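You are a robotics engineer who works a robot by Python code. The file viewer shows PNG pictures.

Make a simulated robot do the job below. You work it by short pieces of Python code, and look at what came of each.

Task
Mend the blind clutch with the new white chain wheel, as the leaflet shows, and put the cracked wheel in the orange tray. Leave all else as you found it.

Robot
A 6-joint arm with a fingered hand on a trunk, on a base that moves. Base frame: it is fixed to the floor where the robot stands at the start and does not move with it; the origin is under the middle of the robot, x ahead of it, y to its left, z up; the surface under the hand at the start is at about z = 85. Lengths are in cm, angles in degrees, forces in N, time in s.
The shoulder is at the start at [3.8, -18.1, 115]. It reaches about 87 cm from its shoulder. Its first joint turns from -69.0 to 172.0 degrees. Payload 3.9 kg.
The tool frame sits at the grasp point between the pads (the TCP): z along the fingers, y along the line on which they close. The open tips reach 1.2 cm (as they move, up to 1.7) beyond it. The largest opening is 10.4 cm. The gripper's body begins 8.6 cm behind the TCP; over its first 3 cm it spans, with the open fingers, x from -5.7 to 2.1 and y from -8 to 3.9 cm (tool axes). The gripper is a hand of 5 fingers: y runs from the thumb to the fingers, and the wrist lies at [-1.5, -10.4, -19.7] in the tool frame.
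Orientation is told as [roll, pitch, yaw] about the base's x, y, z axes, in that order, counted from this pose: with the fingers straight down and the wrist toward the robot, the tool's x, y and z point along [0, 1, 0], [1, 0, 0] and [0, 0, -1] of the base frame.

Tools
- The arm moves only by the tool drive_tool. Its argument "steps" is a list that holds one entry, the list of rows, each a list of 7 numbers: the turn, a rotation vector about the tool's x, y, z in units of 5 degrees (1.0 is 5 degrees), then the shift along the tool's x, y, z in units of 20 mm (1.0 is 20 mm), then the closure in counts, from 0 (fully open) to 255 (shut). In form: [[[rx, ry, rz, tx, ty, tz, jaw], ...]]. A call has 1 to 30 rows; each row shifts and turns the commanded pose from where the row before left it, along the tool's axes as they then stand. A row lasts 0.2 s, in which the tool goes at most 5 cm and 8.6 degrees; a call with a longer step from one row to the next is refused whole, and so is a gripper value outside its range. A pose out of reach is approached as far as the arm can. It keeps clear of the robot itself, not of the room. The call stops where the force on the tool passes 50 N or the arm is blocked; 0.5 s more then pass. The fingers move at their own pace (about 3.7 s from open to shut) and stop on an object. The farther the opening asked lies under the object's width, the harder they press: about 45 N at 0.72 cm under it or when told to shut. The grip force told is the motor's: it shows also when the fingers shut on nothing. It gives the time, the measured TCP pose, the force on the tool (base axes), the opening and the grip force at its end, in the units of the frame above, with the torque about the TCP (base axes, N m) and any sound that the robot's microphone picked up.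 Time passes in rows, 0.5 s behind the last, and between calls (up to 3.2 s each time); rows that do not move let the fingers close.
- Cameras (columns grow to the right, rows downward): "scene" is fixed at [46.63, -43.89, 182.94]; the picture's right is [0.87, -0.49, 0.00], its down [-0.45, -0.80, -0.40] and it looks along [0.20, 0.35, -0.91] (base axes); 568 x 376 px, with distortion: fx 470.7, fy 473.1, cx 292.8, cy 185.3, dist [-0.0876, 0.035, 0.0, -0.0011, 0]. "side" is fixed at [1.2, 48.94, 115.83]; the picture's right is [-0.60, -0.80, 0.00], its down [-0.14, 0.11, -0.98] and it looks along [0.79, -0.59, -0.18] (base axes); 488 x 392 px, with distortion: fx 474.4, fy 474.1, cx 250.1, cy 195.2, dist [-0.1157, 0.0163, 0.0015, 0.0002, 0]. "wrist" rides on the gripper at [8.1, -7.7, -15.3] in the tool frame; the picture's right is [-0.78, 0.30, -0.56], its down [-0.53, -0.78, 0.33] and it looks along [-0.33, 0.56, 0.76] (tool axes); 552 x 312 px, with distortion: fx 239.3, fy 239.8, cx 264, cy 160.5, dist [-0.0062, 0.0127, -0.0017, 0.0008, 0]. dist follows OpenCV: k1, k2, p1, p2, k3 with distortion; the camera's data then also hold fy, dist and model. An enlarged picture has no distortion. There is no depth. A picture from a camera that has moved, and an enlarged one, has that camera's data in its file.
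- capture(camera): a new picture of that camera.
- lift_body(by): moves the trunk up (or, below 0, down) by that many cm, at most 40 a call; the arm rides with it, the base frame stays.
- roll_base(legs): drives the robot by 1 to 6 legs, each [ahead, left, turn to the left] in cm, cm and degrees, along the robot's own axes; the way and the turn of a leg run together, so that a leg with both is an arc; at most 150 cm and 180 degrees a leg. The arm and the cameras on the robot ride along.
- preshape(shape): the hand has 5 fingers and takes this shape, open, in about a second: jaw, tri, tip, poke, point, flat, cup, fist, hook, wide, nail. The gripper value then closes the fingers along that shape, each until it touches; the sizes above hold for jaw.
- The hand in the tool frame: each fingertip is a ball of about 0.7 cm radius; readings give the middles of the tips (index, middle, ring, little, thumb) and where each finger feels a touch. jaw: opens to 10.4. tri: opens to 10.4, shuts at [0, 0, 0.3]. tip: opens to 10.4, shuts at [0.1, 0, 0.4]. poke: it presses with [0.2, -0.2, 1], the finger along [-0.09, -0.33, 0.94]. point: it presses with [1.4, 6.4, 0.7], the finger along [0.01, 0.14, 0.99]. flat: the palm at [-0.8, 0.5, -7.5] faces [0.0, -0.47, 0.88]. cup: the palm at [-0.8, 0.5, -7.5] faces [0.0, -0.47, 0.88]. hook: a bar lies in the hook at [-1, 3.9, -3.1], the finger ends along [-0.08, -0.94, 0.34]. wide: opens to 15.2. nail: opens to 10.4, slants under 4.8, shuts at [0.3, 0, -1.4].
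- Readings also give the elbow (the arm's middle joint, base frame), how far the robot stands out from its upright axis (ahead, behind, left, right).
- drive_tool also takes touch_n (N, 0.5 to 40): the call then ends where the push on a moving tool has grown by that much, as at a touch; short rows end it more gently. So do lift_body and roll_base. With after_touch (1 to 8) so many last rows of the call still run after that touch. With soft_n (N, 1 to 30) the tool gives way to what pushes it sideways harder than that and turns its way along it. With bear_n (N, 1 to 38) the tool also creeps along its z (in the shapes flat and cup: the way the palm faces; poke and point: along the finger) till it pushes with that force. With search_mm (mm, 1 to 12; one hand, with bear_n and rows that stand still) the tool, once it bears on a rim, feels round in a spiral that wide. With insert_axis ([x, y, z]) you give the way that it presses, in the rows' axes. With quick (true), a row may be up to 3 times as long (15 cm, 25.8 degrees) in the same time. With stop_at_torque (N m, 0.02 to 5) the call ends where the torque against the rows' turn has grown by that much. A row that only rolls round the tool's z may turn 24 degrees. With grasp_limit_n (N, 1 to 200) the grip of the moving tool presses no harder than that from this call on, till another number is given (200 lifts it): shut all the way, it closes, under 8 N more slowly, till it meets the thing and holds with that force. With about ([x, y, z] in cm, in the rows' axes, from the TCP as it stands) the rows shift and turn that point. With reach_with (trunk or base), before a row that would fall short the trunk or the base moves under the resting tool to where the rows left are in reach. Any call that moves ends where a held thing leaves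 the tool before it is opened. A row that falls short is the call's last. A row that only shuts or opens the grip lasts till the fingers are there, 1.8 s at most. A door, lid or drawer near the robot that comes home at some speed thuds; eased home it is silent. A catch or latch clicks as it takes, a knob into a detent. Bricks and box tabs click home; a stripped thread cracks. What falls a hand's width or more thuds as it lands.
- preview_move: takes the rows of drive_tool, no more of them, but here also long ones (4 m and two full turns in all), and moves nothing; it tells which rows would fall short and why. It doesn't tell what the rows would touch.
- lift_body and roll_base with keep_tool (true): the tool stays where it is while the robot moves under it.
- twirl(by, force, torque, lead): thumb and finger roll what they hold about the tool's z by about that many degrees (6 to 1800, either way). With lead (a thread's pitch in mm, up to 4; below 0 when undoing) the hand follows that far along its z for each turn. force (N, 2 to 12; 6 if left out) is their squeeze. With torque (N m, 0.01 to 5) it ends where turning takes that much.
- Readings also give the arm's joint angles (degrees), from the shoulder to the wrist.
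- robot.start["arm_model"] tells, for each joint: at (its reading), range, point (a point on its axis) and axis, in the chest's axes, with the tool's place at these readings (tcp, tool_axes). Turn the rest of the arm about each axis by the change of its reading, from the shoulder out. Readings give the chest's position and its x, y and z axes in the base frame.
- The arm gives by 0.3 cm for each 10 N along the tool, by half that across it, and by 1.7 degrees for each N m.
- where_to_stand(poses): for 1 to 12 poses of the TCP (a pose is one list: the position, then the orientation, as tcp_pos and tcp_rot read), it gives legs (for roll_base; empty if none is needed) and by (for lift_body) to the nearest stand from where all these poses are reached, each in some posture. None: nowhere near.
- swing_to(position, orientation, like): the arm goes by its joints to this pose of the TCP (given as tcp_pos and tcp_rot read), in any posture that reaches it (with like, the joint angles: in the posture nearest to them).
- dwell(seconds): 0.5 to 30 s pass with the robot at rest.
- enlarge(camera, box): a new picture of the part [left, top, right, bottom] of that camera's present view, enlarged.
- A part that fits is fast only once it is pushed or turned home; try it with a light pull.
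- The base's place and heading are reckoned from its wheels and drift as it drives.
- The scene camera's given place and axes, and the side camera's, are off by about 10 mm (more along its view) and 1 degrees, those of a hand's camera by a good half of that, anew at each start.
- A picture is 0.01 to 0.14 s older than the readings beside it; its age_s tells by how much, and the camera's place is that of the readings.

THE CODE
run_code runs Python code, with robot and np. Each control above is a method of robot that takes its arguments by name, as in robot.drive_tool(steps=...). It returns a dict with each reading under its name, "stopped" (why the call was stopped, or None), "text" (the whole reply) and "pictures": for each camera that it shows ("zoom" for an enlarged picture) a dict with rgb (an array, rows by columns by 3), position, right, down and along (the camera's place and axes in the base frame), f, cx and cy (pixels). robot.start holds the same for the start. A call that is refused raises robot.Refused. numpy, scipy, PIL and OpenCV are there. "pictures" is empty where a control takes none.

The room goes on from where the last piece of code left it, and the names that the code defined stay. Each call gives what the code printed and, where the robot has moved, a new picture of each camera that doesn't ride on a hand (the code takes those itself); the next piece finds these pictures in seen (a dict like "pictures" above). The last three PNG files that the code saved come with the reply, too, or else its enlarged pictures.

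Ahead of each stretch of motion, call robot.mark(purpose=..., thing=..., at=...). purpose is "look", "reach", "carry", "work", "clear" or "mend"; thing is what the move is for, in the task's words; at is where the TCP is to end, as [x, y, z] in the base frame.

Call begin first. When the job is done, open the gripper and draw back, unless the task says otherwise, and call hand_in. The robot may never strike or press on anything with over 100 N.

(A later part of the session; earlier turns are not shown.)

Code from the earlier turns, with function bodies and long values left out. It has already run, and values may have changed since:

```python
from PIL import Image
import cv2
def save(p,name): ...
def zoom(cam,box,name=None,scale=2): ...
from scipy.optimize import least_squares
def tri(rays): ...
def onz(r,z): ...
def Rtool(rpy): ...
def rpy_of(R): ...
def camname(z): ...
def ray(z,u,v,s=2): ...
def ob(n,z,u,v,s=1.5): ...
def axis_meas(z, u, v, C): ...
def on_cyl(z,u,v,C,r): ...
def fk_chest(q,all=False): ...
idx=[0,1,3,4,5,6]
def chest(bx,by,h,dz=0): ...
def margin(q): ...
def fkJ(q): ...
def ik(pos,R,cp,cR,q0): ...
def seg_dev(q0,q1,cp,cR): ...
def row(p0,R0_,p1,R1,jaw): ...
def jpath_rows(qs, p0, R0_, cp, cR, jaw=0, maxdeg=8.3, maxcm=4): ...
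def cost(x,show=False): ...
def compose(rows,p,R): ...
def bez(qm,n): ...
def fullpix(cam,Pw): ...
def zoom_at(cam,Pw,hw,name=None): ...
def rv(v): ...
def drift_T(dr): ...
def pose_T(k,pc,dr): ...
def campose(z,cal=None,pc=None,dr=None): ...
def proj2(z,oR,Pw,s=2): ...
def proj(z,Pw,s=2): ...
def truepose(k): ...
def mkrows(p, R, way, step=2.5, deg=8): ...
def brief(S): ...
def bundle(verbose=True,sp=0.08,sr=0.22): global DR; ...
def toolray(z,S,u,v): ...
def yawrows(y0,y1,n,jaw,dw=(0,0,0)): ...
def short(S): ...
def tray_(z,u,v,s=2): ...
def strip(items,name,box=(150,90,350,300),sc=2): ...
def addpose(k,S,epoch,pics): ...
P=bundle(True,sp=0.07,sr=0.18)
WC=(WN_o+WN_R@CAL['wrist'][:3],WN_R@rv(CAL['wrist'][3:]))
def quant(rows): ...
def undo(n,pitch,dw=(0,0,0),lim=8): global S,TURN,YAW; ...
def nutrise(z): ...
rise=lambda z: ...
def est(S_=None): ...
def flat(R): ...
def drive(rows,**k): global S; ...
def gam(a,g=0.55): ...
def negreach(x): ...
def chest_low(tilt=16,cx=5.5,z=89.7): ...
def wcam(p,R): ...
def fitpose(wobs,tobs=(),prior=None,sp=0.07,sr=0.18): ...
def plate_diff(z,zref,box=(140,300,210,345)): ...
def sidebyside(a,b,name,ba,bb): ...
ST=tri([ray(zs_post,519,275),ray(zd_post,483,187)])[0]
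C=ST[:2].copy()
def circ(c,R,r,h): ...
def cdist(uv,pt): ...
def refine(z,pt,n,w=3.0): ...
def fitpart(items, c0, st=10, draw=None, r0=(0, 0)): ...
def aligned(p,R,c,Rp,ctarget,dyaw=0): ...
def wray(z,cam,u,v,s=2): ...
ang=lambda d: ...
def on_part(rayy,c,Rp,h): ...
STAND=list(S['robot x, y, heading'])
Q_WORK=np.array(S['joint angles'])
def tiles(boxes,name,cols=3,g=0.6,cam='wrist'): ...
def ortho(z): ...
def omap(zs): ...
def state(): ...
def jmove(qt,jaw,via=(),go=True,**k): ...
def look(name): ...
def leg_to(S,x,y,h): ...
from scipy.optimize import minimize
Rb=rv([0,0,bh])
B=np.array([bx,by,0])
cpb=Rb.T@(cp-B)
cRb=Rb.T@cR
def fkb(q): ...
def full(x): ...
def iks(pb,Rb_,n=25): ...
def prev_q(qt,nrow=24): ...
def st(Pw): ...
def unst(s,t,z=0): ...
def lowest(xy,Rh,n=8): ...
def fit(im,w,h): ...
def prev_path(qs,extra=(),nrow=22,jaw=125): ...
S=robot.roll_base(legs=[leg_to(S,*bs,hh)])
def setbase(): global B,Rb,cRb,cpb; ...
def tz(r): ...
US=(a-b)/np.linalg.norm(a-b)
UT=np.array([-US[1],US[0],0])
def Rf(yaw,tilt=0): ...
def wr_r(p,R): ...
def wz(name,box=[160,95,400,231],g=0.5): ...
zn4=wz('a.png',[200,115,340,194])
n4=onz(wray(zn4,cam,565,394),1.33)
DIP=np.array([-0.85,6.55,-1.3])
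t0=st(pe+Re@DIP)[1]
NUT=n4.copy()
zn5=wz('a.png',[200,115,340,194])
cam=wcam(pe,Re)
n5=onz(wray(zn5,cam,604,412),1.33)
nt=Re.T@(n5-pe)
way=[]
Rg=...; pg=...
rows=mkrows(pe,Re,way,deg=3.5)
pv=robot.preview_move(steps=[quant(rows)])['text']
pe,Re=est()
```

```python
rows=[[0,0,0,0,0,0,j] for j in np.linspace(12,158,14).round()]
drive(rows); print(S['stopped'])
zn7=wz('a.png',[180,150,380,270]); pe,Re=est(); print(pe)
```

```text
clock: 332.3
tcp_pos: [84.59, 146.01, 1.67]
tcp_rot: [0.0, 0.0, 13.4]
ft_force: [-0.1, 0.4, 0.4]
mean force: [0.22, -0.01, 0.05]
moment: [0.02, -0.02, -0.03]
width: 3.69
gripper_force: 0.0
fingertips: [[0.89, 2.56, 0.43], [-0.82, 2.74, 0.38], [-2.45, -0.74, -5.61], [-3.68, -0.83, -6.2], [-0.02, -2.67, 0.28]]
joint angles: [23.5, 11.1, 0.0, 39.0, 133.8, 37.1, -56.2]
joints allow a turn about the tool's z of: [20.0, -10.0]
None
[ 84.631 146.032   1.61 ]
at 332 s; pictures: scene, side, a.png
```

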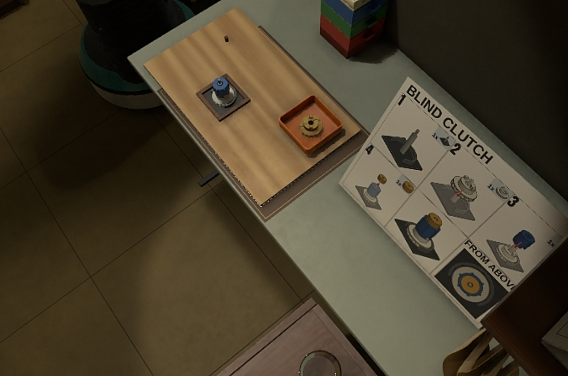

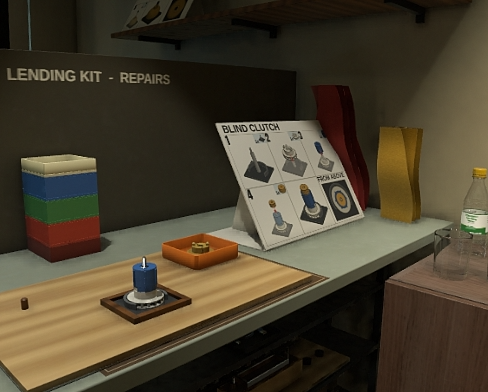

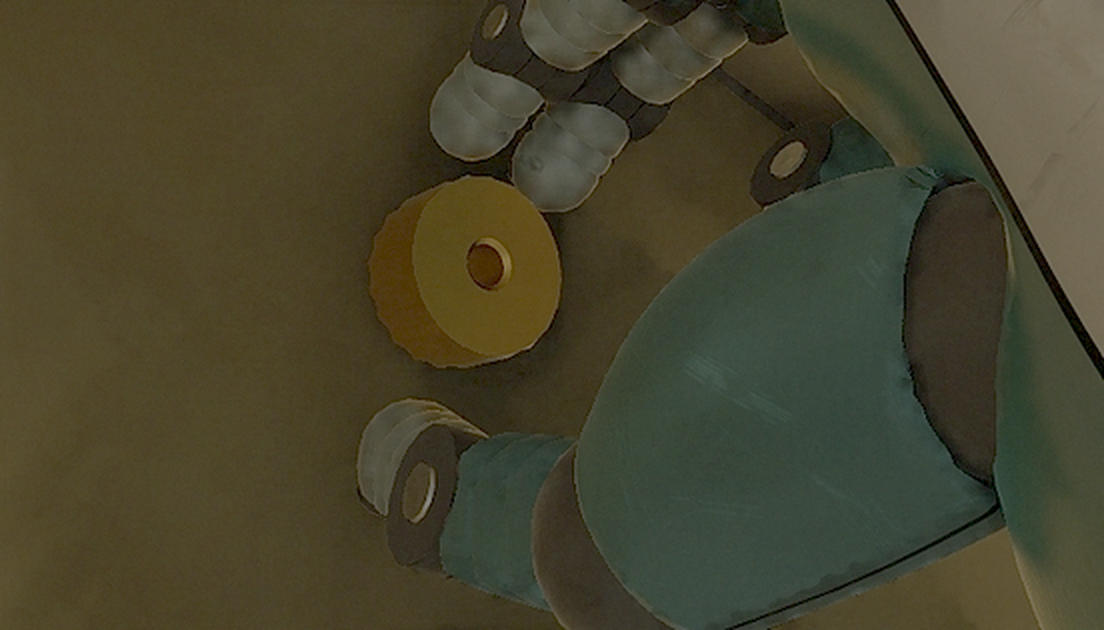

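```python
cam=wcam(pe,Re); n7=onz(wray(zn7,cam,489,264),1.33); nt=Re.T@(n7-pe); print(n7,nt,st(n7))
Rg=Rf(13.4,-1.2); pg=n7-Rg@[0,0.15,0]; pg[2]=1.45; print(wr_r(pg,Rg))
rows=mkrows(pe,Re,[(pg,Rg,158,0.2),(pg-[0,0,0.6],Rg,158,0.08)]); pv=robot.preview_move(steps=[quant(rows)])['text']; print(len(rows),pv)
if pv.startswith('every'): drive(rows,touch_n=3); print(S['stopped'])
zn8=wz('a.png',[180,150,380,270]); pe,Re=est(); print(pe)
```

```text
[ 85.193 145.952   1.33 ] [-0.209  0.529  0.279] [-0.028  7.052]
(33.84, -49.3, 20.93)
11 every row is in reach
fingertips at the last pose, as now bent (base frame): [[87.4, 147.4, 0.5], [87.9, 145.7, 0.5], [84.8, 143.3, 6.4], [85.0, 142.2, 7.0], [82.4, 145.3, 0.4]]
clock: 334.1
tcp_pos: [85.21, 146.04, 1.25]
tcp_rot: [0.2, -0.9, 13.4]
ft_force: [-0.9, -1.0, 4.2]
moment: [-0.02, 0.14, 0.0]
width: 3.96
gripper_force: 0.0
fingertips: [[0.87, 2.7, 0.39], [-0.91, 2.6, 0.42], [-2.45, -0.74, -5.61], [-3.68, -0.81, -6.19], [-0.07, -2.78, 0.26]]
touch: [-, -, -, -, [0.24, -3.13, 1.12]]
joint angles: [25.8, 10.7, 0.0, 34.3, 129.4, 36.2, -52.0]
joints allow a turn about the tool's z of: [10.0, -10.0]
stopped in row 6: the force on the tool changed by as much as was asked; the commanded pose now lies on the row's line, as far along as the tool got
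stopped in row 6: the force on the tool changed by as much as was asked; the commanded pose now lies on the row's line, as far along as the tool got
[ 85.106 146.032   1.233]
at 334 s; pictures: scene, side, a.png
```

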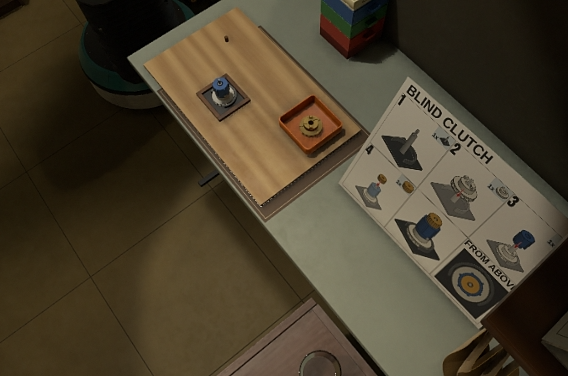

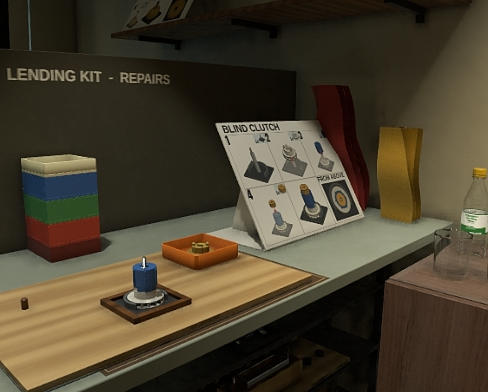

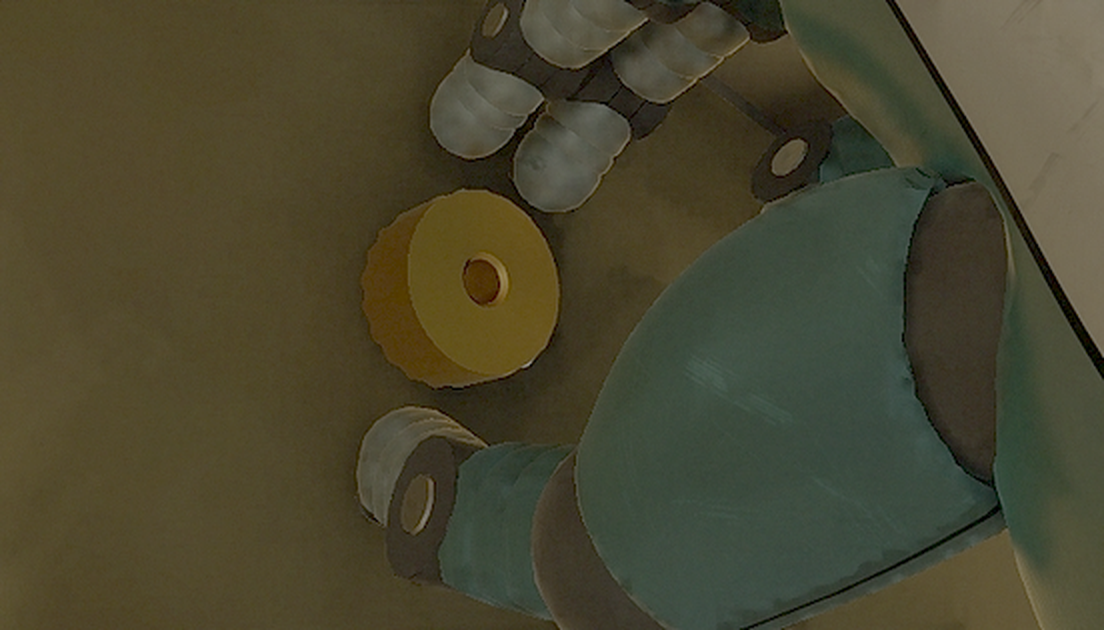

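```python
drive([[0,0,0,0,0,0,255]]*3,grasp_limit_n=7,bear_n=3); print(S['stopped'])
HB=[205,160,325,240]
zh0=wz('a.png',HB)
```

```text
clock: 336.1
tcp_pos: [85.08, 145.94, 1.22]
tcp_rot: [0.1, -1.1, 13.3]
ft_force: [0.1, -0.9, -0.1]
mean force: [-0.87, -0.15, 3.69]
moment: [0.0, 0.02, 0.02]
width: 2.02
gripper_force: 7.4
fingertips: [[0.83, 1.61, 0.43], [-0.83, 1.63, 0.41], [-2.56, -0.71, -6.25], [-3.6, -0.75, -6.77], [-0.04, -1.98, 0.34]]
touch: [[0.59, 1.13, 0.37], [-0.69, 1.06, 0.45], -, -, [0.0, -1.43, 0.31]]
joint angles: [25.4, 10.7, 0.0, 35.2, 129.5, 36.6, -52.2]
joints allow a turn about the tool's z of: [20.0, -10.0]
None
at 336 s; pictures: scene, side, a.png
```

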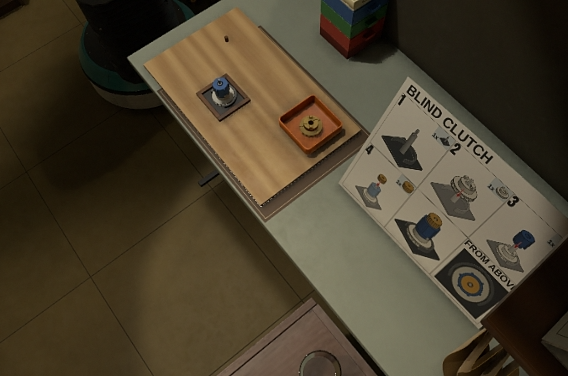

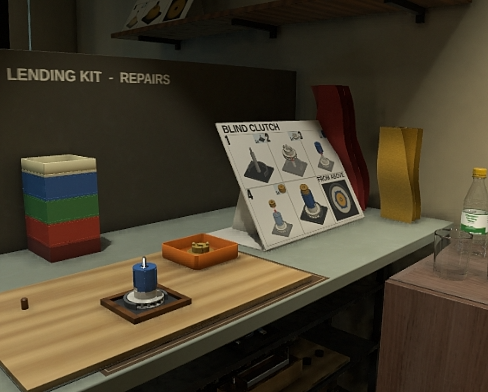

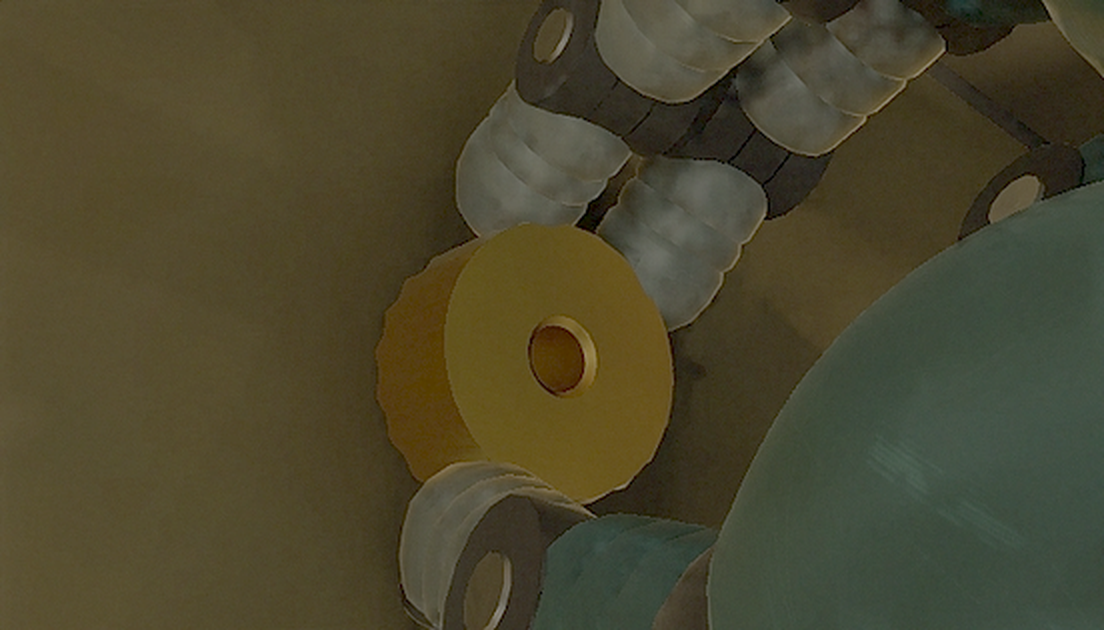

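```python
drive([[0,0,0,0,0,-0.1,255]]*5); print(S['stopped'])
zh1=zoom('wrist',HB)
S=robot.dwell(seconds=3); brief(S)
zh2=zoom('wrist',HB)
def cmp(zs,name='a.png',x0=160,x1=400,g=0.5):
    im=np.hstack([gam(z['rgb'],g)[:,x0:x1] for z in zs]); Image.fromarray(im).resize((im.shape[1]*2,im.shape[0]*2),Image.LANCZOS).save(name)
cmp([zh0,zh1,zh2])
```

```text
clock: 337.6
tcp_pos: [85.07, 146.04, 2.26]
tcp_rot: [0.1, -1.1, 13.3]
ft_force: [0.6, -0.7, 0.1]
moment: [-0.04, 0.0, 0.0]
width: 2.03
gripper_force: 7.6
fingertips: [[0.83, 1.61, 0.43], [-0.83, 1.63, 0.41], [-2.53, -0.4, -6.58], [-3.68, -0.63, -7.11], [-0.04, -1.98, 0.34]]
touch: [[0.6, 1.03, 0.45], [-0.74, 1.06, 0.41], -, -, [0.02, -1.48, 0.31]]
joint angles: [20.9, 11.4, 0.0, 43.9, 134.8, 39.5, -57.5]
joints allow a turn about the tool's z of: [40.0, -10.0]
None
clock: 340.6
tcp_pos: [85.08, 146.04, 2.25]
tcp_rot: [0.2, -1.1, 13.3]
ft_force: [0.2, 0.6, -0.1]
mean force: [0.14, -0.1, -0.6]
moment: [-0.02, 0.01, 0.01]
width: 2.03
gripper_force: 7.3
fingertips: [[0.83, 1.61, 0.43], [-0.83, 1.63, 0.41], [-2.53, -0.4, -6.58], [-3.68, -0.63, -7.11], [-0.19, -1.98, 0.27]]
touch: [[0.6, 1.08, 0.39], [-0.71, 1.08, 0.43], -, -, [-0.04, -1.48, 0.37]]
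joint angles: [20.9, 11.4, 0.0, 43.9, 134.8, 39.5, -57.5]
at 341 s; pictures: scene, side, a.png
```

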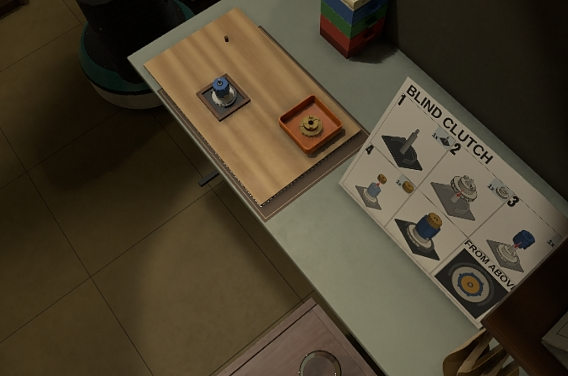

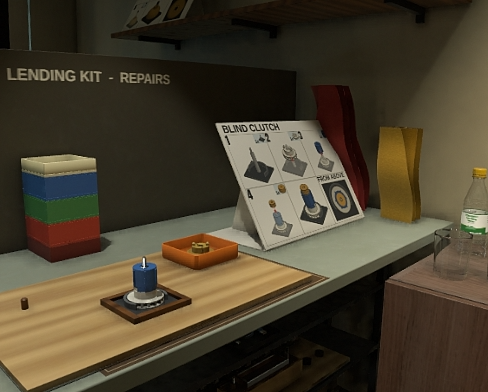

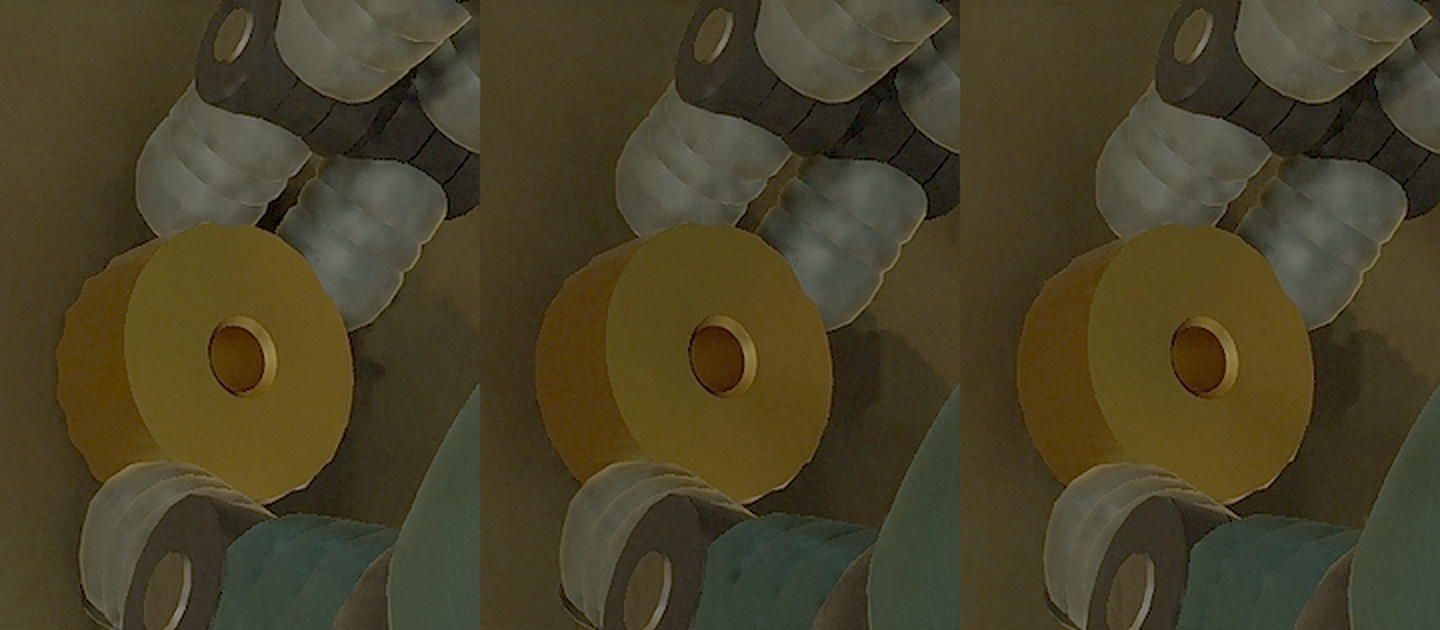

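```python
setbase(); q0=state()[4]
rel=rv([0,0,-STAND[2]])@np.array([C[0]-STAND[0],C[1]-STAND[1],0]); print(rel,STAND)
for z_ in (56,60,64):
  for ps in (20,45,69):
    q,e=ik(rel+[0,0,z_],Rtool([0,0,ps]),cpb,cRb,np.array(Q_WORK,float)+[30,0,0,10,0,0,0]); print(z_,ps,q.round(0),round(e,2))
print(robot.start.get('chest position'),robot.start.get('chest axes'),robot.start.get('trunk travel left (down, up)'))
```

```text
[ 48.382 -26.487   0.   ] [8.18, 17.41, 33.2]
56 20 [ 15.  66.   0. 144.  44. -67.  31.] 0.01
56 45 [ 12.  88.   0. 138.  72. -42.   5.] 0.73
56 69 [ 31.  65.   0. 130.  90. -75. -31.] 0.01
60 20 [ 18.  81.   0. 147.  53. -61.  39.] 2.1
60 45 [ 18.  95.   0. 140.  80. -42.   6.] 1.99
60 69 [ 35.  72.   0. 131.  97. -72. -29.] 0.0
64 20 [ 25.  88.   0. 149.  62. -60.  42.] 2.6
64 45 [ 27.  96.   0. 141.  88. -47.   6.] 1.89
64 69 [ 41.  76.   0. 132. 102. -74. -26.] 0.0
[0.14, -0.15, 115.33] [[0.9943, 0.0001, -0.107], [0.0, 1.0, 0.0007], [0.107, -0.0007, 0.9943]] [-25.8, 19.9]
at 341 s; pictures: none, as the robot has not moved
```

```python
cp_hi=np.array([0.14,-0.15,129.3]); cR_hi=np.array(robot.start['chest axes']).T
def chest_at(d):
    if d>=25.8: return np.array([0.14,-0.15,115.33+d-25.8]),cR_hi
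    s=d/25.8; return cpb*(1-s)+np.array([0.14,-0.15,115.33])*s, rv([0,31*(1-s)+6.1*s,0])
cands={}
for z_ in (20,30,40):
  for ps in (30,69):
    q,e=ik(rel+[0,0,z_],Rtool([0,0,ps]),cpb,cRb,np.array([20,20,0,80,60,-60,-60.])); out=[q.round(0)]; cands[z_,ps]=q.copy()
    for d in (13,25.8,39.8):
        q,e=ik(rel+[0,0,z_+d],Rtool([0,0,ps]),*chest_at(d),q)
    print(z_,ps,out[0],q.round(0),round(e,2))
for z_ in (93.5,100):
    q,e=ik(rel+[0,0,z_],Rtool([0,0,69]),*chest_at(39.8),np.array(Q_WORK,float)); print(q.round(0))
```

```text
20 30 [ 22.  14.   0.  86.  39. -47. -43.] [ 25.  10.   0.  44.  48. -39. -63.] 0.0
20 69 [ 34.  18.   0.  73.  57. -70. -85.] [  47.   12.    0.    9.   57.  -56. -112.] 3.02
30 30 [ 17.  20.   0. 107.  36. -59. -29.] [ 13.  13.   0.  78.  36. -55. -41.] 0.0
30 69 [ 27.  25.   0.  98.  59. -79. -68.] [ 27.  16.   0.  60.  52. -76. -84.] 0.0
40 30 [ 15.  30.   0. 124.  38. -68. -14.] [ 10.  16.   0.  98.  34. -70. -29.] 0.0
40 69 [ 26.  36.   0. 115.  67. -82. -52.] [ 22.  20.   0.  84.  54. -88. -68.] 0.0
[  26.   28.    0.  103.   64. -100.  -50.]
[  31.   32.    0.  108.   70. -105.  -42.]
at 341 s; pictures: none, as the robot has not moved
```

```python
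qT=(cands[30,30]+cands[40,30])/2
p,R,cp,cR,q0=state()
qA,_=ik(Rb.T@(p+UT*1.2+US*1.5+[0,0,6]-B),Rb.T@rv([0,0,5])@R,cpb,cRb,q0); print(qA.round(0))
from scipy.interpolate import CubicSpline
def path_of(x,n=40):
    K=np.array([qA,full(x[:6]),full(x[6:]),qT]); return CubicSpline([0,1,2,3],K)(np.linspace(0,3,n))
def cost(x):
    qs=path_of(x,25); F=[fkb(q) for q in qs]; c=0
    for i,(pp,RR,jp) in enumerate(F):
        tilt=np.degrees(np.arccos(min(1,-RR[2,2]))); c+=0.02*tilt**2
        c+=5*max(0,9-st(B+Rb@pp)[1])**2*(i>0)+5*max(0,min(8+i,14)-pp[2])**2+5*max(0,min(33+i,38)-np.hypot(*jp[4][:2]))**2+ (np.maximum(0,8-margin(qs[i]))**2).sum()
        if i: c+=(np.linalg.norm(pp-F[i-1][0])*2)**2+np.degrees(np.linalg.norm(cv2.Rodrigues(RR@F[i-1][1].T)[0]))**2+0.5*((qs[i]-qs[i-1])**2).sum()
    return c
x0=np.concatenate([(qA+(qT-qA)/3)[idx],(qA+(qT-qA)*2/3)[idx]]); s=minimize(cost,x0,method='L-BFGS-B',options=dict(maxiter=40))
qs=path_of(s.x,400)
for q in qs[::40]:
    pp,RR,jp=fkb(q); print(q.round(0),pp.round(0),st(B+Rb@pp).round(0),round(np.degrees(np.arccos(min(1,-RR[2,2])))))
allq=[q0+(qA-q0)*t for t in np.linspace(0,1,100)]+list(qs)
rows,_=jpath_rows(allq,p,R,cp,cR,255,maxdeg=6,maxcm=2.2); print(len(rows),robot.preview_move(steps=[quant(rows)[:30]])['text'])
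```

```text
[  8.  14.   0.  72. 146.  49. -73.]
[  8.  14.   0.  72. 146.  49. -73.] [ 26. -35.   8.] [2. 8.] 1
[  7.  15.   0.  74. 138.  33. -74.] [ 32. -34.  10.] [8. 8.] 11
[  6.  17.   0.  76. 128.  20. -72.] [ 36. -34.  12.] [12.  8.] 18
[  5.  19.   0.  79. 116.   9. -67.] [ 39. -33.  14.] [14.  9.] 22
[  5.  22.   0.  81. 104.   0. -61.] [ 40. -33.  16.] [15.  9.] 23
[  5.  24.   0.  84.  90.  -8. -54.] [ 41. -32.  18.] [16.  9.] 22
[  5.  26.   0.  88.  77. -16. -46.] [ 42. -32.  20.] [17. 10.] 19
[  6.  27.   0.  93.  65. -25. -38.] [ 43. -31.  22.] [19. 10.] 15
[  8.  27.   0.  99.  53. -35. -31.] [ 45. -30.  25.] [21. 11.] 10
[ 12.  27.   0. 107.  44. -48. -25.] [ 47. -29.  30.] [23. 12.] 5
27 every row is in reach
fingertips at the last pose, as now bent (base frame): [[71.4, 169.3, 34.5], [72.8, 170.4, 34.5], [75.2, 169.7, 41.5], [76.3, 170.2, 42.0], [74.3, 167.0, 34.6]]
at 341 s; pictures: scene, side
```

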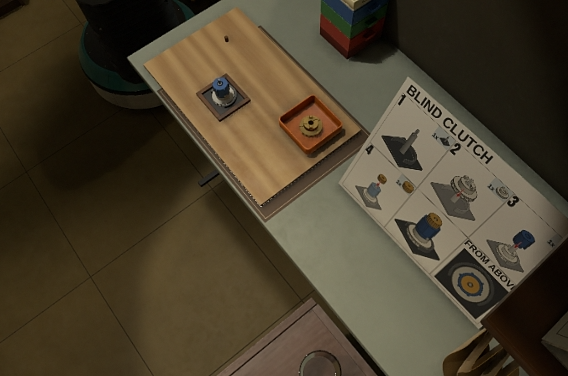

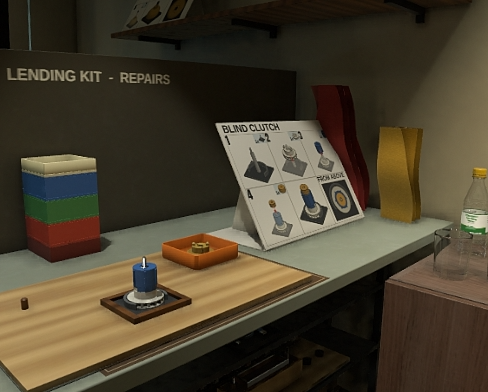

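```python
def ease(rows):
    def half(r,f): return [x*f for x in r[:6]]+[r[6]]
    return [half(rows[0],0.35),half(rows[0],0.65)]+rows[1:-1]+[half(rows[-1],0.65),half(rows[-1],0.35)]
robot.mark(purpose='mend',thing='fallen brass nut',at=[float(x) for x in B+Rb@fkb(qT)[0]])
drive(ease(rows)); print(S['stopped'])
zh3=zoom('wrist',HB); cmp([zh1,zh2,zh3])
```

```text
clock: 347.3
tcp_pos: [73.12, 168.41, 34.86]
tcp_rot: [-0.3, -0.2, 126.1]
ft_force: [0.6, 0.2, 0.1]
moment: [0.0, -0.02, 0.0]
width: 1.97
gripper_force: 7.1
fingertips: [[0.91, 1.54, 0.32], [-0.93, 1.57, 0.35], [-2.53, -0.4, -6.58], [-3.68, -0.63, -7.11], [-0.09, -2.08, 0.3]]
touch: [[0.58, 1.15, 0.43], [-0.64, 1.11, 0.35], -, -, [0.12, -1.51, 0.23]]
joint angles: [15.3, 24.7, 0.0, 116.4, 36.1, -63.2, -20.9]
joints allow a turn about the tool's z of: [30.0, -80.0]
None
at 347 s; pictures: scene, side, a.png
```

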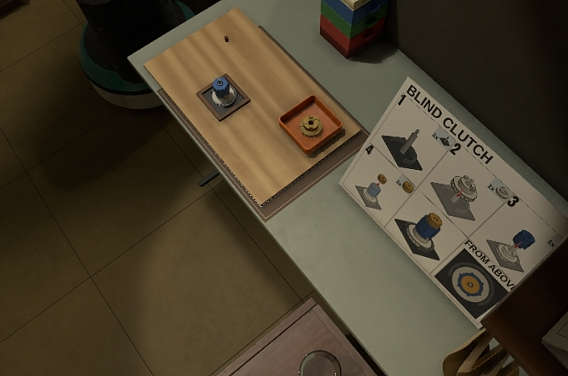

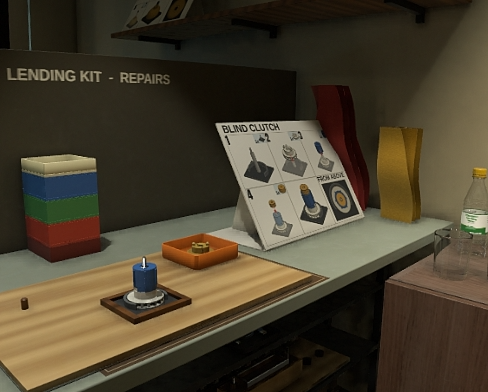

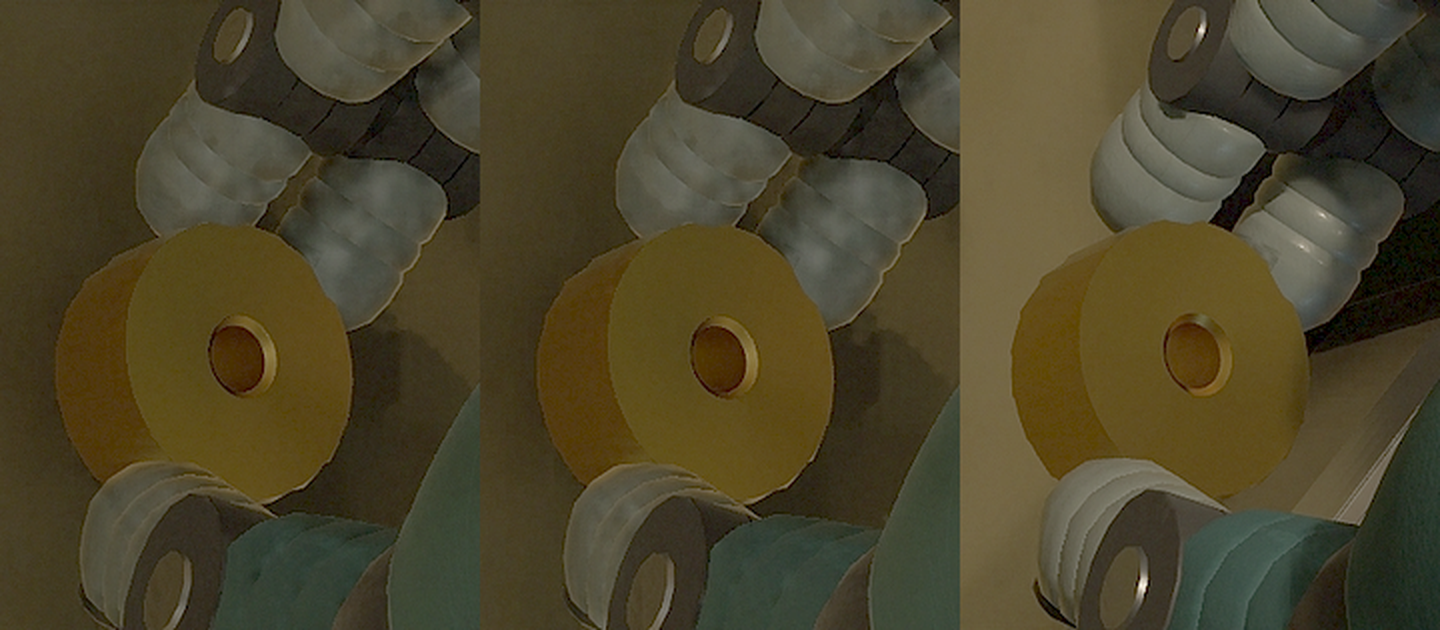

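```python
from scipy.ndimage import map_coordinates, gaussian_filter
def nutfit(z,x0=(0,-0.15,-0.1,0,0),draw=None,verbose=True):
    cam=(WC[0],WC[1]); im=gaussian_filter(z['rgb'].astype(float),(0.8,0.8,0)); L=np.log(im+4)
    def pts3(x,r,h,ang):
        R=rv([x[3],x[4],0]); a=np.radians(ang); return x[:3]+np.c_[r*np.cos(a),r*np.sin(a),h+0*a]@R.T
    sets=[(1.385,0,np.r_[np.arange(-45,240,6.)]),(1.39,1.33,np.arange(-40,30,5.)),(0.395,0,np.arange(0,360,15.))]
    x=np.array(x0,float)
    for W in (7,3,1.8):
        obs=[]
        for r,h,ang in sets:
            uv=(proj2(z,cam,pts3(x,r,h,ang))+0.5)/2-0.5; uv2=(proj2(z,cam,pts3(x,r,h,ang+1))+0.5)/2-0.5
            t=uv2-uv; t/=np.linalg.norm(t,axis=1)[:,None]; nn=np.c_[t[:,1],-t[:,0]]; w_=min(W,2.5) if r<1 else W; ss=np.arange(-w_,w_+.01,0.25)
            Pq=uv[:,None,:]+ss[None,:,None]*nn[:,None,:]
            def smp(Q): return np.stack([map_coordinates(L[...,c],[Q[...,1],Q[...,0]],order=1) for c in range(3)],-1)
            g=np.linalg.norm(smp(Pq+0.7*nn[:,None,:])-smp(Pq-0.7*nn[:,None,:]),axis=-1); k=g.argmax(1)
            obs.append((Pq[np.arange(len(k)),k],nn,0.0 if (r<1 and W>5) else 1.0))
        def f(x):
            return np.concatenate([w*((((proj2(z,cam,pts3(x,r,h,ang))+0.5)/2-0.5)-o)*nn).sum(1) for (r,h,ang),(o,nn,w) in zip(sets,obs)])
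        s=least_squares(f,x,loss='cauchy',f_scale=0.6); x=s.x
    if verbose: print('nut in tool',x.round(3),'med res',np.median(np.abs(s.fun)).round(2))
    if draw:
        o_=cv2.resize(gam(z['rgb'],0.55),None,fx=2,fy=2,interpolation=cv2.INTER_CUBIC)
        for r,h,ang in sets:
            for u_,v_ in proj2(z,cam,pts3(x,r,h,ang)): cv2.circle(o_,(int(round(u_)),int(round(v_))),1,(255,0,0),-1)
        Image.fromarray(o_).save(draw)
    return x
for z in (zh0,zh1,zh2): nutfit(z)
xn=nutfit(zh3,draw='a.png')
```

```text
nut in tool [-0.162  0.023  0.171  1.119 -0.628] med res 0.55
nut in tool [-0.126 -0.008  0.097  1.329  0.58 ] med res 0.33
nut in tool [-0.137 -0.011  0.08   0.888  0.844] med res 0.39
nut in tool [-0.09   0.014  0.147  0.921 -0.321] med res 0.55
at 347 s; pictures: a.png
```

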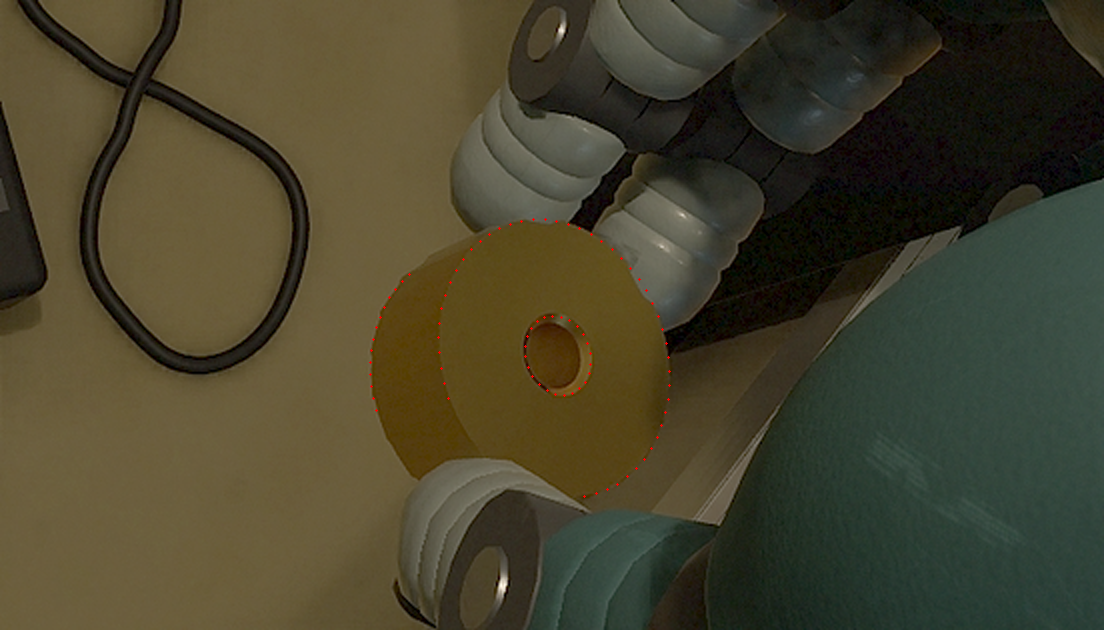

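```python
robot.mark(purpose='mend',thing='fallen brass nut',at=[float(C[0]),float(C[1]),101.0])
S=robot.lift_body(by=39.8); print(S['text'])
zh4=zoom('wrist',HB); cmp([zh2,zh3,zh4]); xn=nutfit(zh4,xn)
```

```text
clock: 352.5
tcp_pos: [72.97, 168.7, 74.71]
tcp_rot: [-0.3, -0.1, 126.1]
ft_force: [1.2, 1.0, -0.1]
moment: [-0.01, -0.04, -0.02]
width: 2.1
gripper_force: 6.7
shape: tri
fingertips: [[0.91, 1.54, 0.32], [-0.86, 1.58, 0.3], [-2.53, -0.4, -6.58], [-3.68, -0.63, -7.11], [-0.13, -2.04, 0.24]]
touch: [[0.59, 1.08, 0.42], [-0.66, 1.11, 0.29], -, -, [0.05, -1.44, 0.25]]
joint angles: [11.4, 13.2, 0.0, 81.1, 33.7, -60.9, -36.8]
elbow: [75.8, 129.79, 98.37]
trunk travel left (down, up): [-39.8, 5.9]
robot x, y, heading: [51.94, 117.05, 96.5]
stands out: [54.6, 30.5, 28.6, 38.3]
chest position: [52.35, 114.21, 129.54]
chest axes: [[-0.1138, 0.9935, -0.0108], [-0.9935, -0.1137, 0.0025], [0.0012, 0.011, 0.9999]]
nut in tool [-0.101  0.049  0.113  2.827 -2.139] med res 0.42
at 353 s; pictures: scene, side, a.png
```

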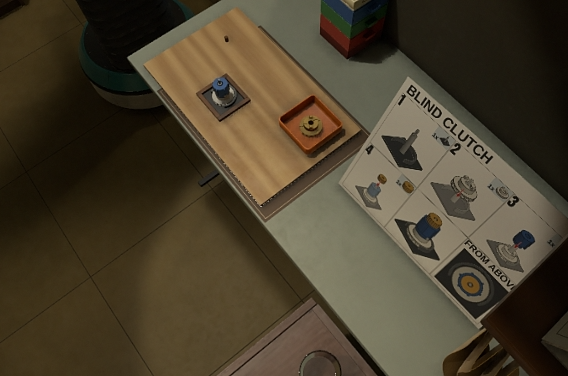

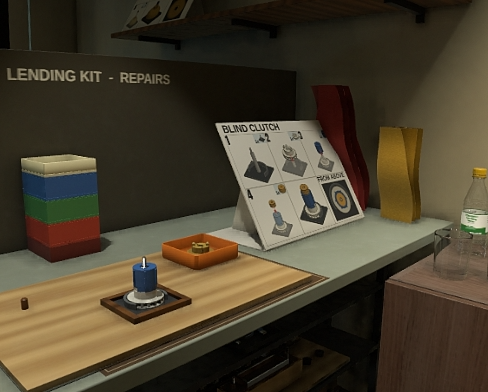

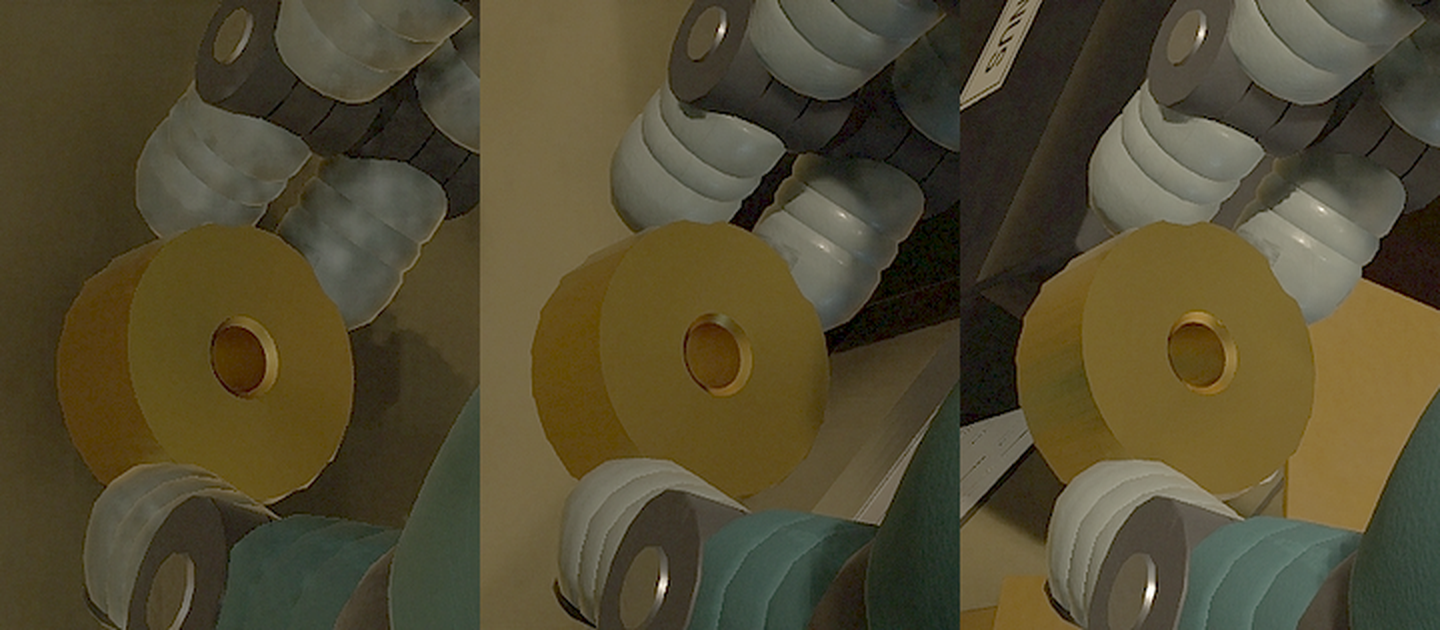

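```python
setbase(); p,R,cp,cR,q0=state()
pt=B+Rb@(rel+[0,0,100.5]); Rt=Rtool([0,0,96.5+66])
rows=ease(mkrows(p,R,[(pt,Rt,255,2.6)])); pv=robot.preview_move(steps=[quant(rows)])['text']; print(len(rows),pv)
assert pv.startswith('every')
drive(rows); zh5=zoom('wrist',HB); xn=nutfit(zh5,xn)
if not S['stopped'] and 1.8<S['width']<2.3 and np.hypot(*xn[3:])<8:
    l1=leg_to(S,6,70,STAND[2]); l2=leg_to({'robot x, y, heading':[6,70,STAND[2]]},*STAND)
    S=robot.roll_base(legs=[l1,l2]); print(S['text'])
zh6=zoom('wrist',HB); xn=nutfit(zh6,xn); cmp([zh4,zh5,zh6]); zl14=look('l14.png')
```

```text
12 every row is in reach
fingertips at the last pose, as now bent (base frame): [[71.0, 167.6, 100.1], [71.6, 169.3, 100.2], [74.0, 170.2, 107.1], [74.5, 171.3, 107.6], [74.8, 167.4, 100.3]]
clock: 356.2
tcp_pos: [72.74, 167.91, 100.59]
tcp_rot: [0.1, 0.1, 162.7]
ft_force: [-0.1, 0.5, -2.0]
moment: [0.0, -0.02, -0.05]
width: 2.09
gripper_force: 6.7
fingertips: [[0.78, 1.48, 0.42], [-0.87, 1.61, 0.39], [-2.53, -0.4, -6.58], [-3.68, -0.63, -7.11], [-0.05, -2.0, 0.26]]
touch: [[0.58, 1.2, 0.43], [-0.64, 1.1, 0.41], -, -, [-0.02, -1.49, 0.36]]
joint angles: [29.2, 27.9, 0.0, 103.6, 64.5, -105.9, -42.2]
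joints allow a turn about the tool's z of: [150.0, -10.0]
nut in tool [-0.215  0.086  0.26   1.909 -0.924] med res 0.37
clock: 364.0
tcp_pos: [63.41, 21.8, 100.53]
tcp_rot: [0.0, 0.0, 98.4]
ft_force: [0.0, -0.7, -0.9]
moment: [0.0, -0.03, -0.02]
width: 2.08
gripper_force: 7.2
shape: tri
fingertips: [[0.86, 1.58, 0.4], [-0.91, 1.53, 0.45], [-2.53, -0.4, -6.58], [-3.68, -0.63, -7.11], [-0.06, -2.13, 0.26]]
touch: [[0.64, 1.18, 0.42], [-0.56, 1.09, 0.32], -, -, [-0.12, -1.45, 0.33]]
joint angles: [29.3, 27.7, 0.0, 103.6, 64.3, -106.0, -42.1]
elbow: [41.44, -0.55, 105.16]
trunk travel left (down, up): [-39.8, 5.9]
robot x, y, heading: [8.1, 18.03, 32.2]
stands out: [55.1, 31.5, 28.6, 42.2]
chest position: [6.41, 16.74, 129.49]
chest axes: [[0.8458, 0.5334, -0.0114], [-0.5334, 0.8458, 0.0027], [0.0111, 0.0038, 0.9999]]
cut short: leg 1
nut in tool [-0.172  0.014  0.162  1.377 -0.495] med res 0.44
at 364 s; pictures: scene, side, a.png, l14.png
```

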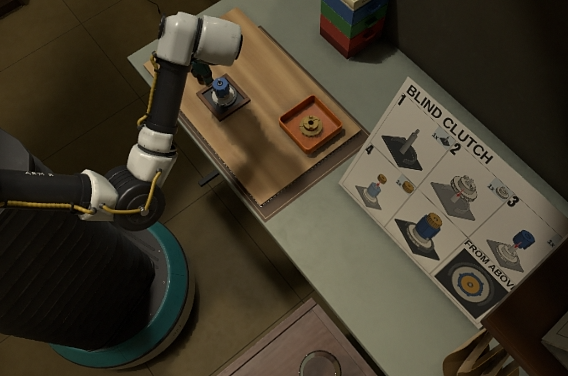

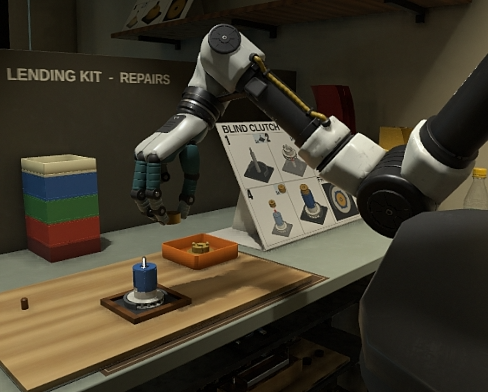

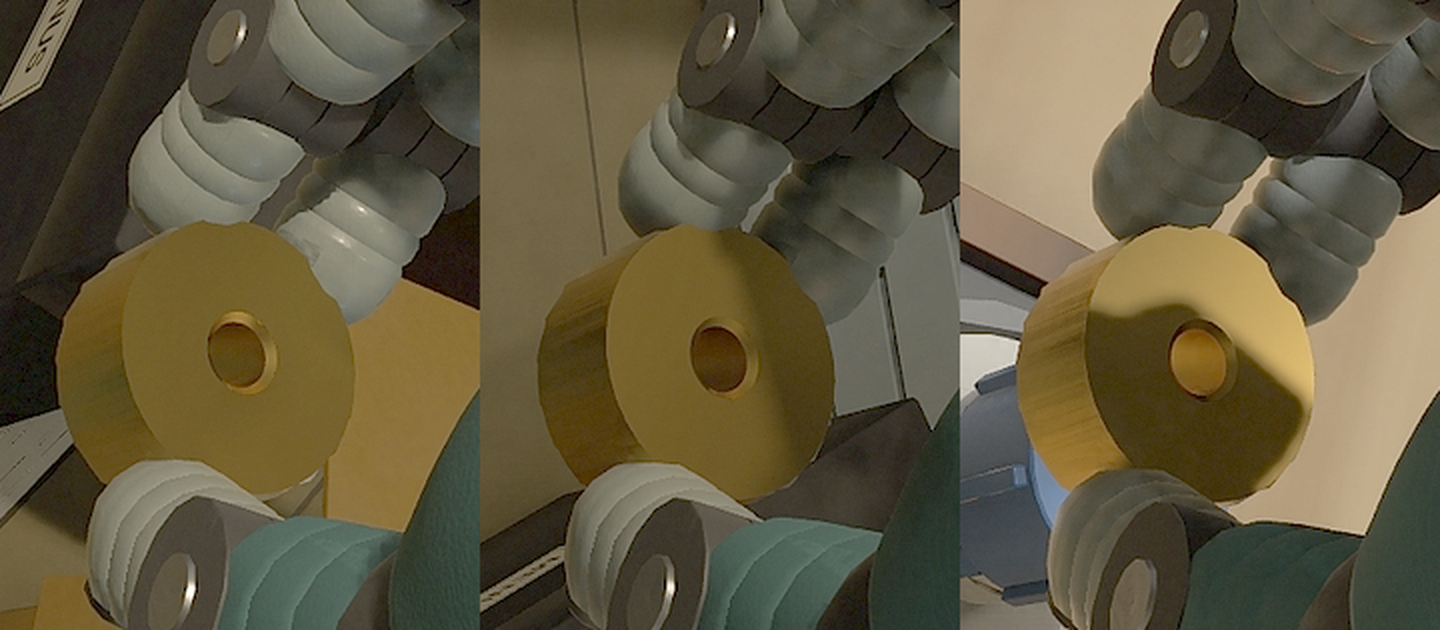

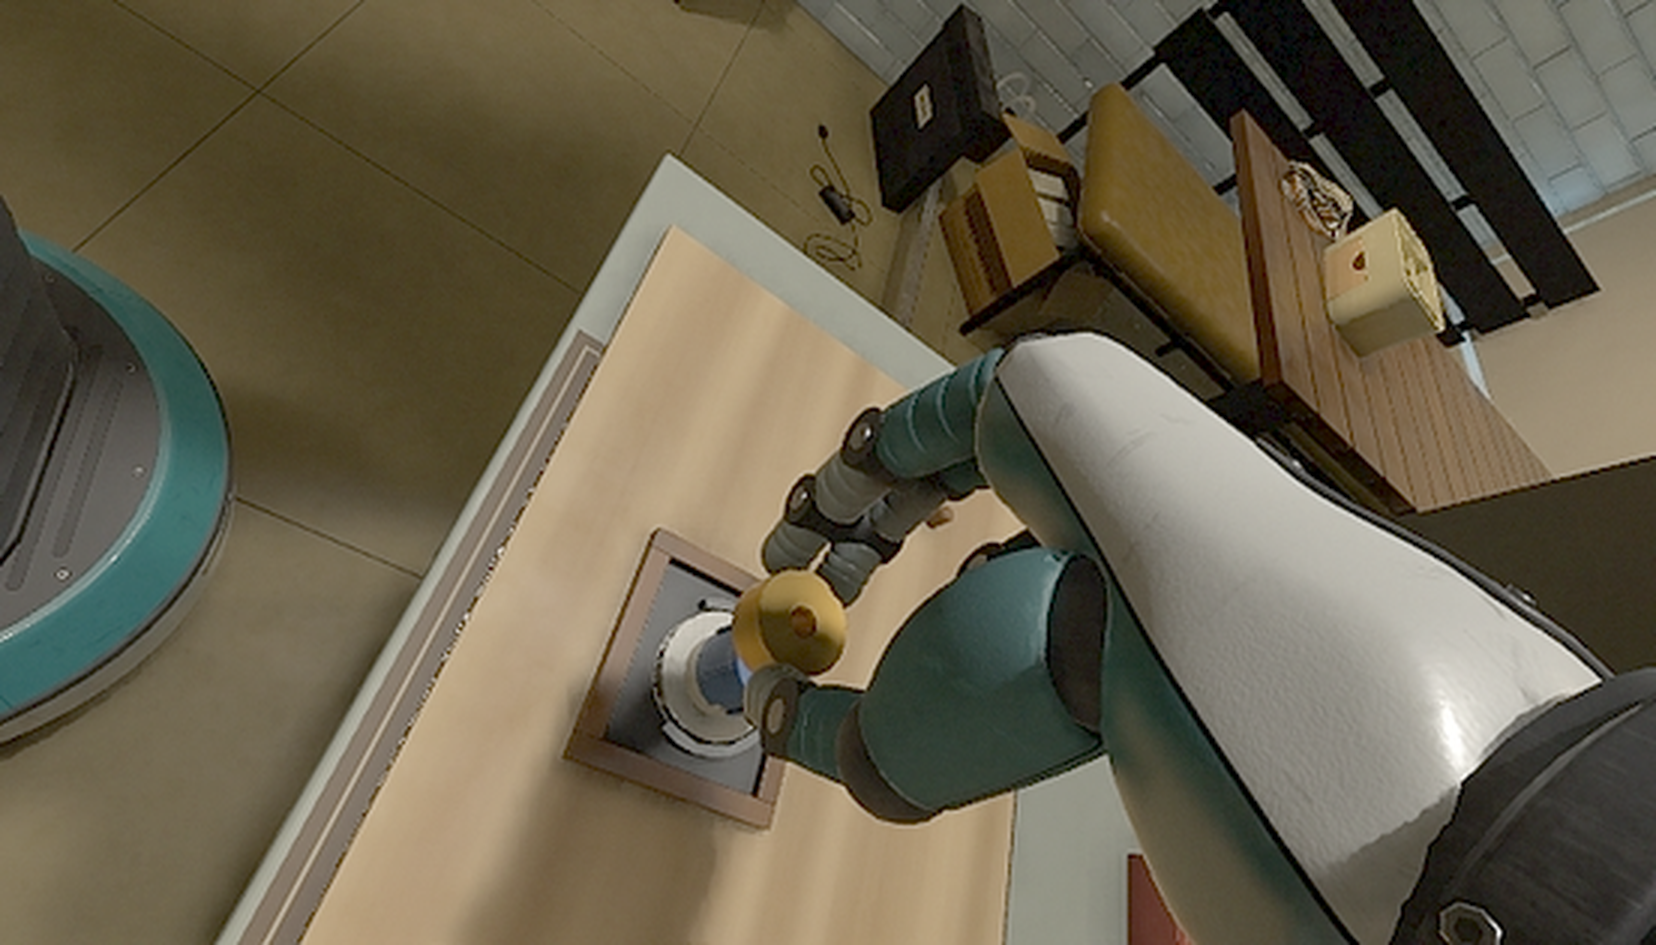

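```python
print({k:np.round(P[k],2).tolist() for k in 'ABCD'})
pe,Re=est()
for k in 'ABCD': print(k,proj2(zl14,wcam(pe,Re),P[k],3))
zc1=zoom('wrist',[170,168,330,284],'a.png')
zc2=zoom('side',[115,185,215,285],'b.png')
zc3=zoom_at('scene',ST,30,'c.png')
print(proj(zc2,ST),proj(zc3,ST))
```

```text
{'A': [66.88, 27.48, 87.02], 'B': [68.47, 17.52, 87.02], 'C': [59.35, 16.04, 87.03], 'D': [57.73, 25.99, 87.01]}
A [741.738 616.254]
B [654.488 850.356]
C [422.793 755.613]
D [560.953 513.799]
[326.308 559.927] [567.431 373.407]
at 364 s; pictures: a.png, b.png, c.png
```

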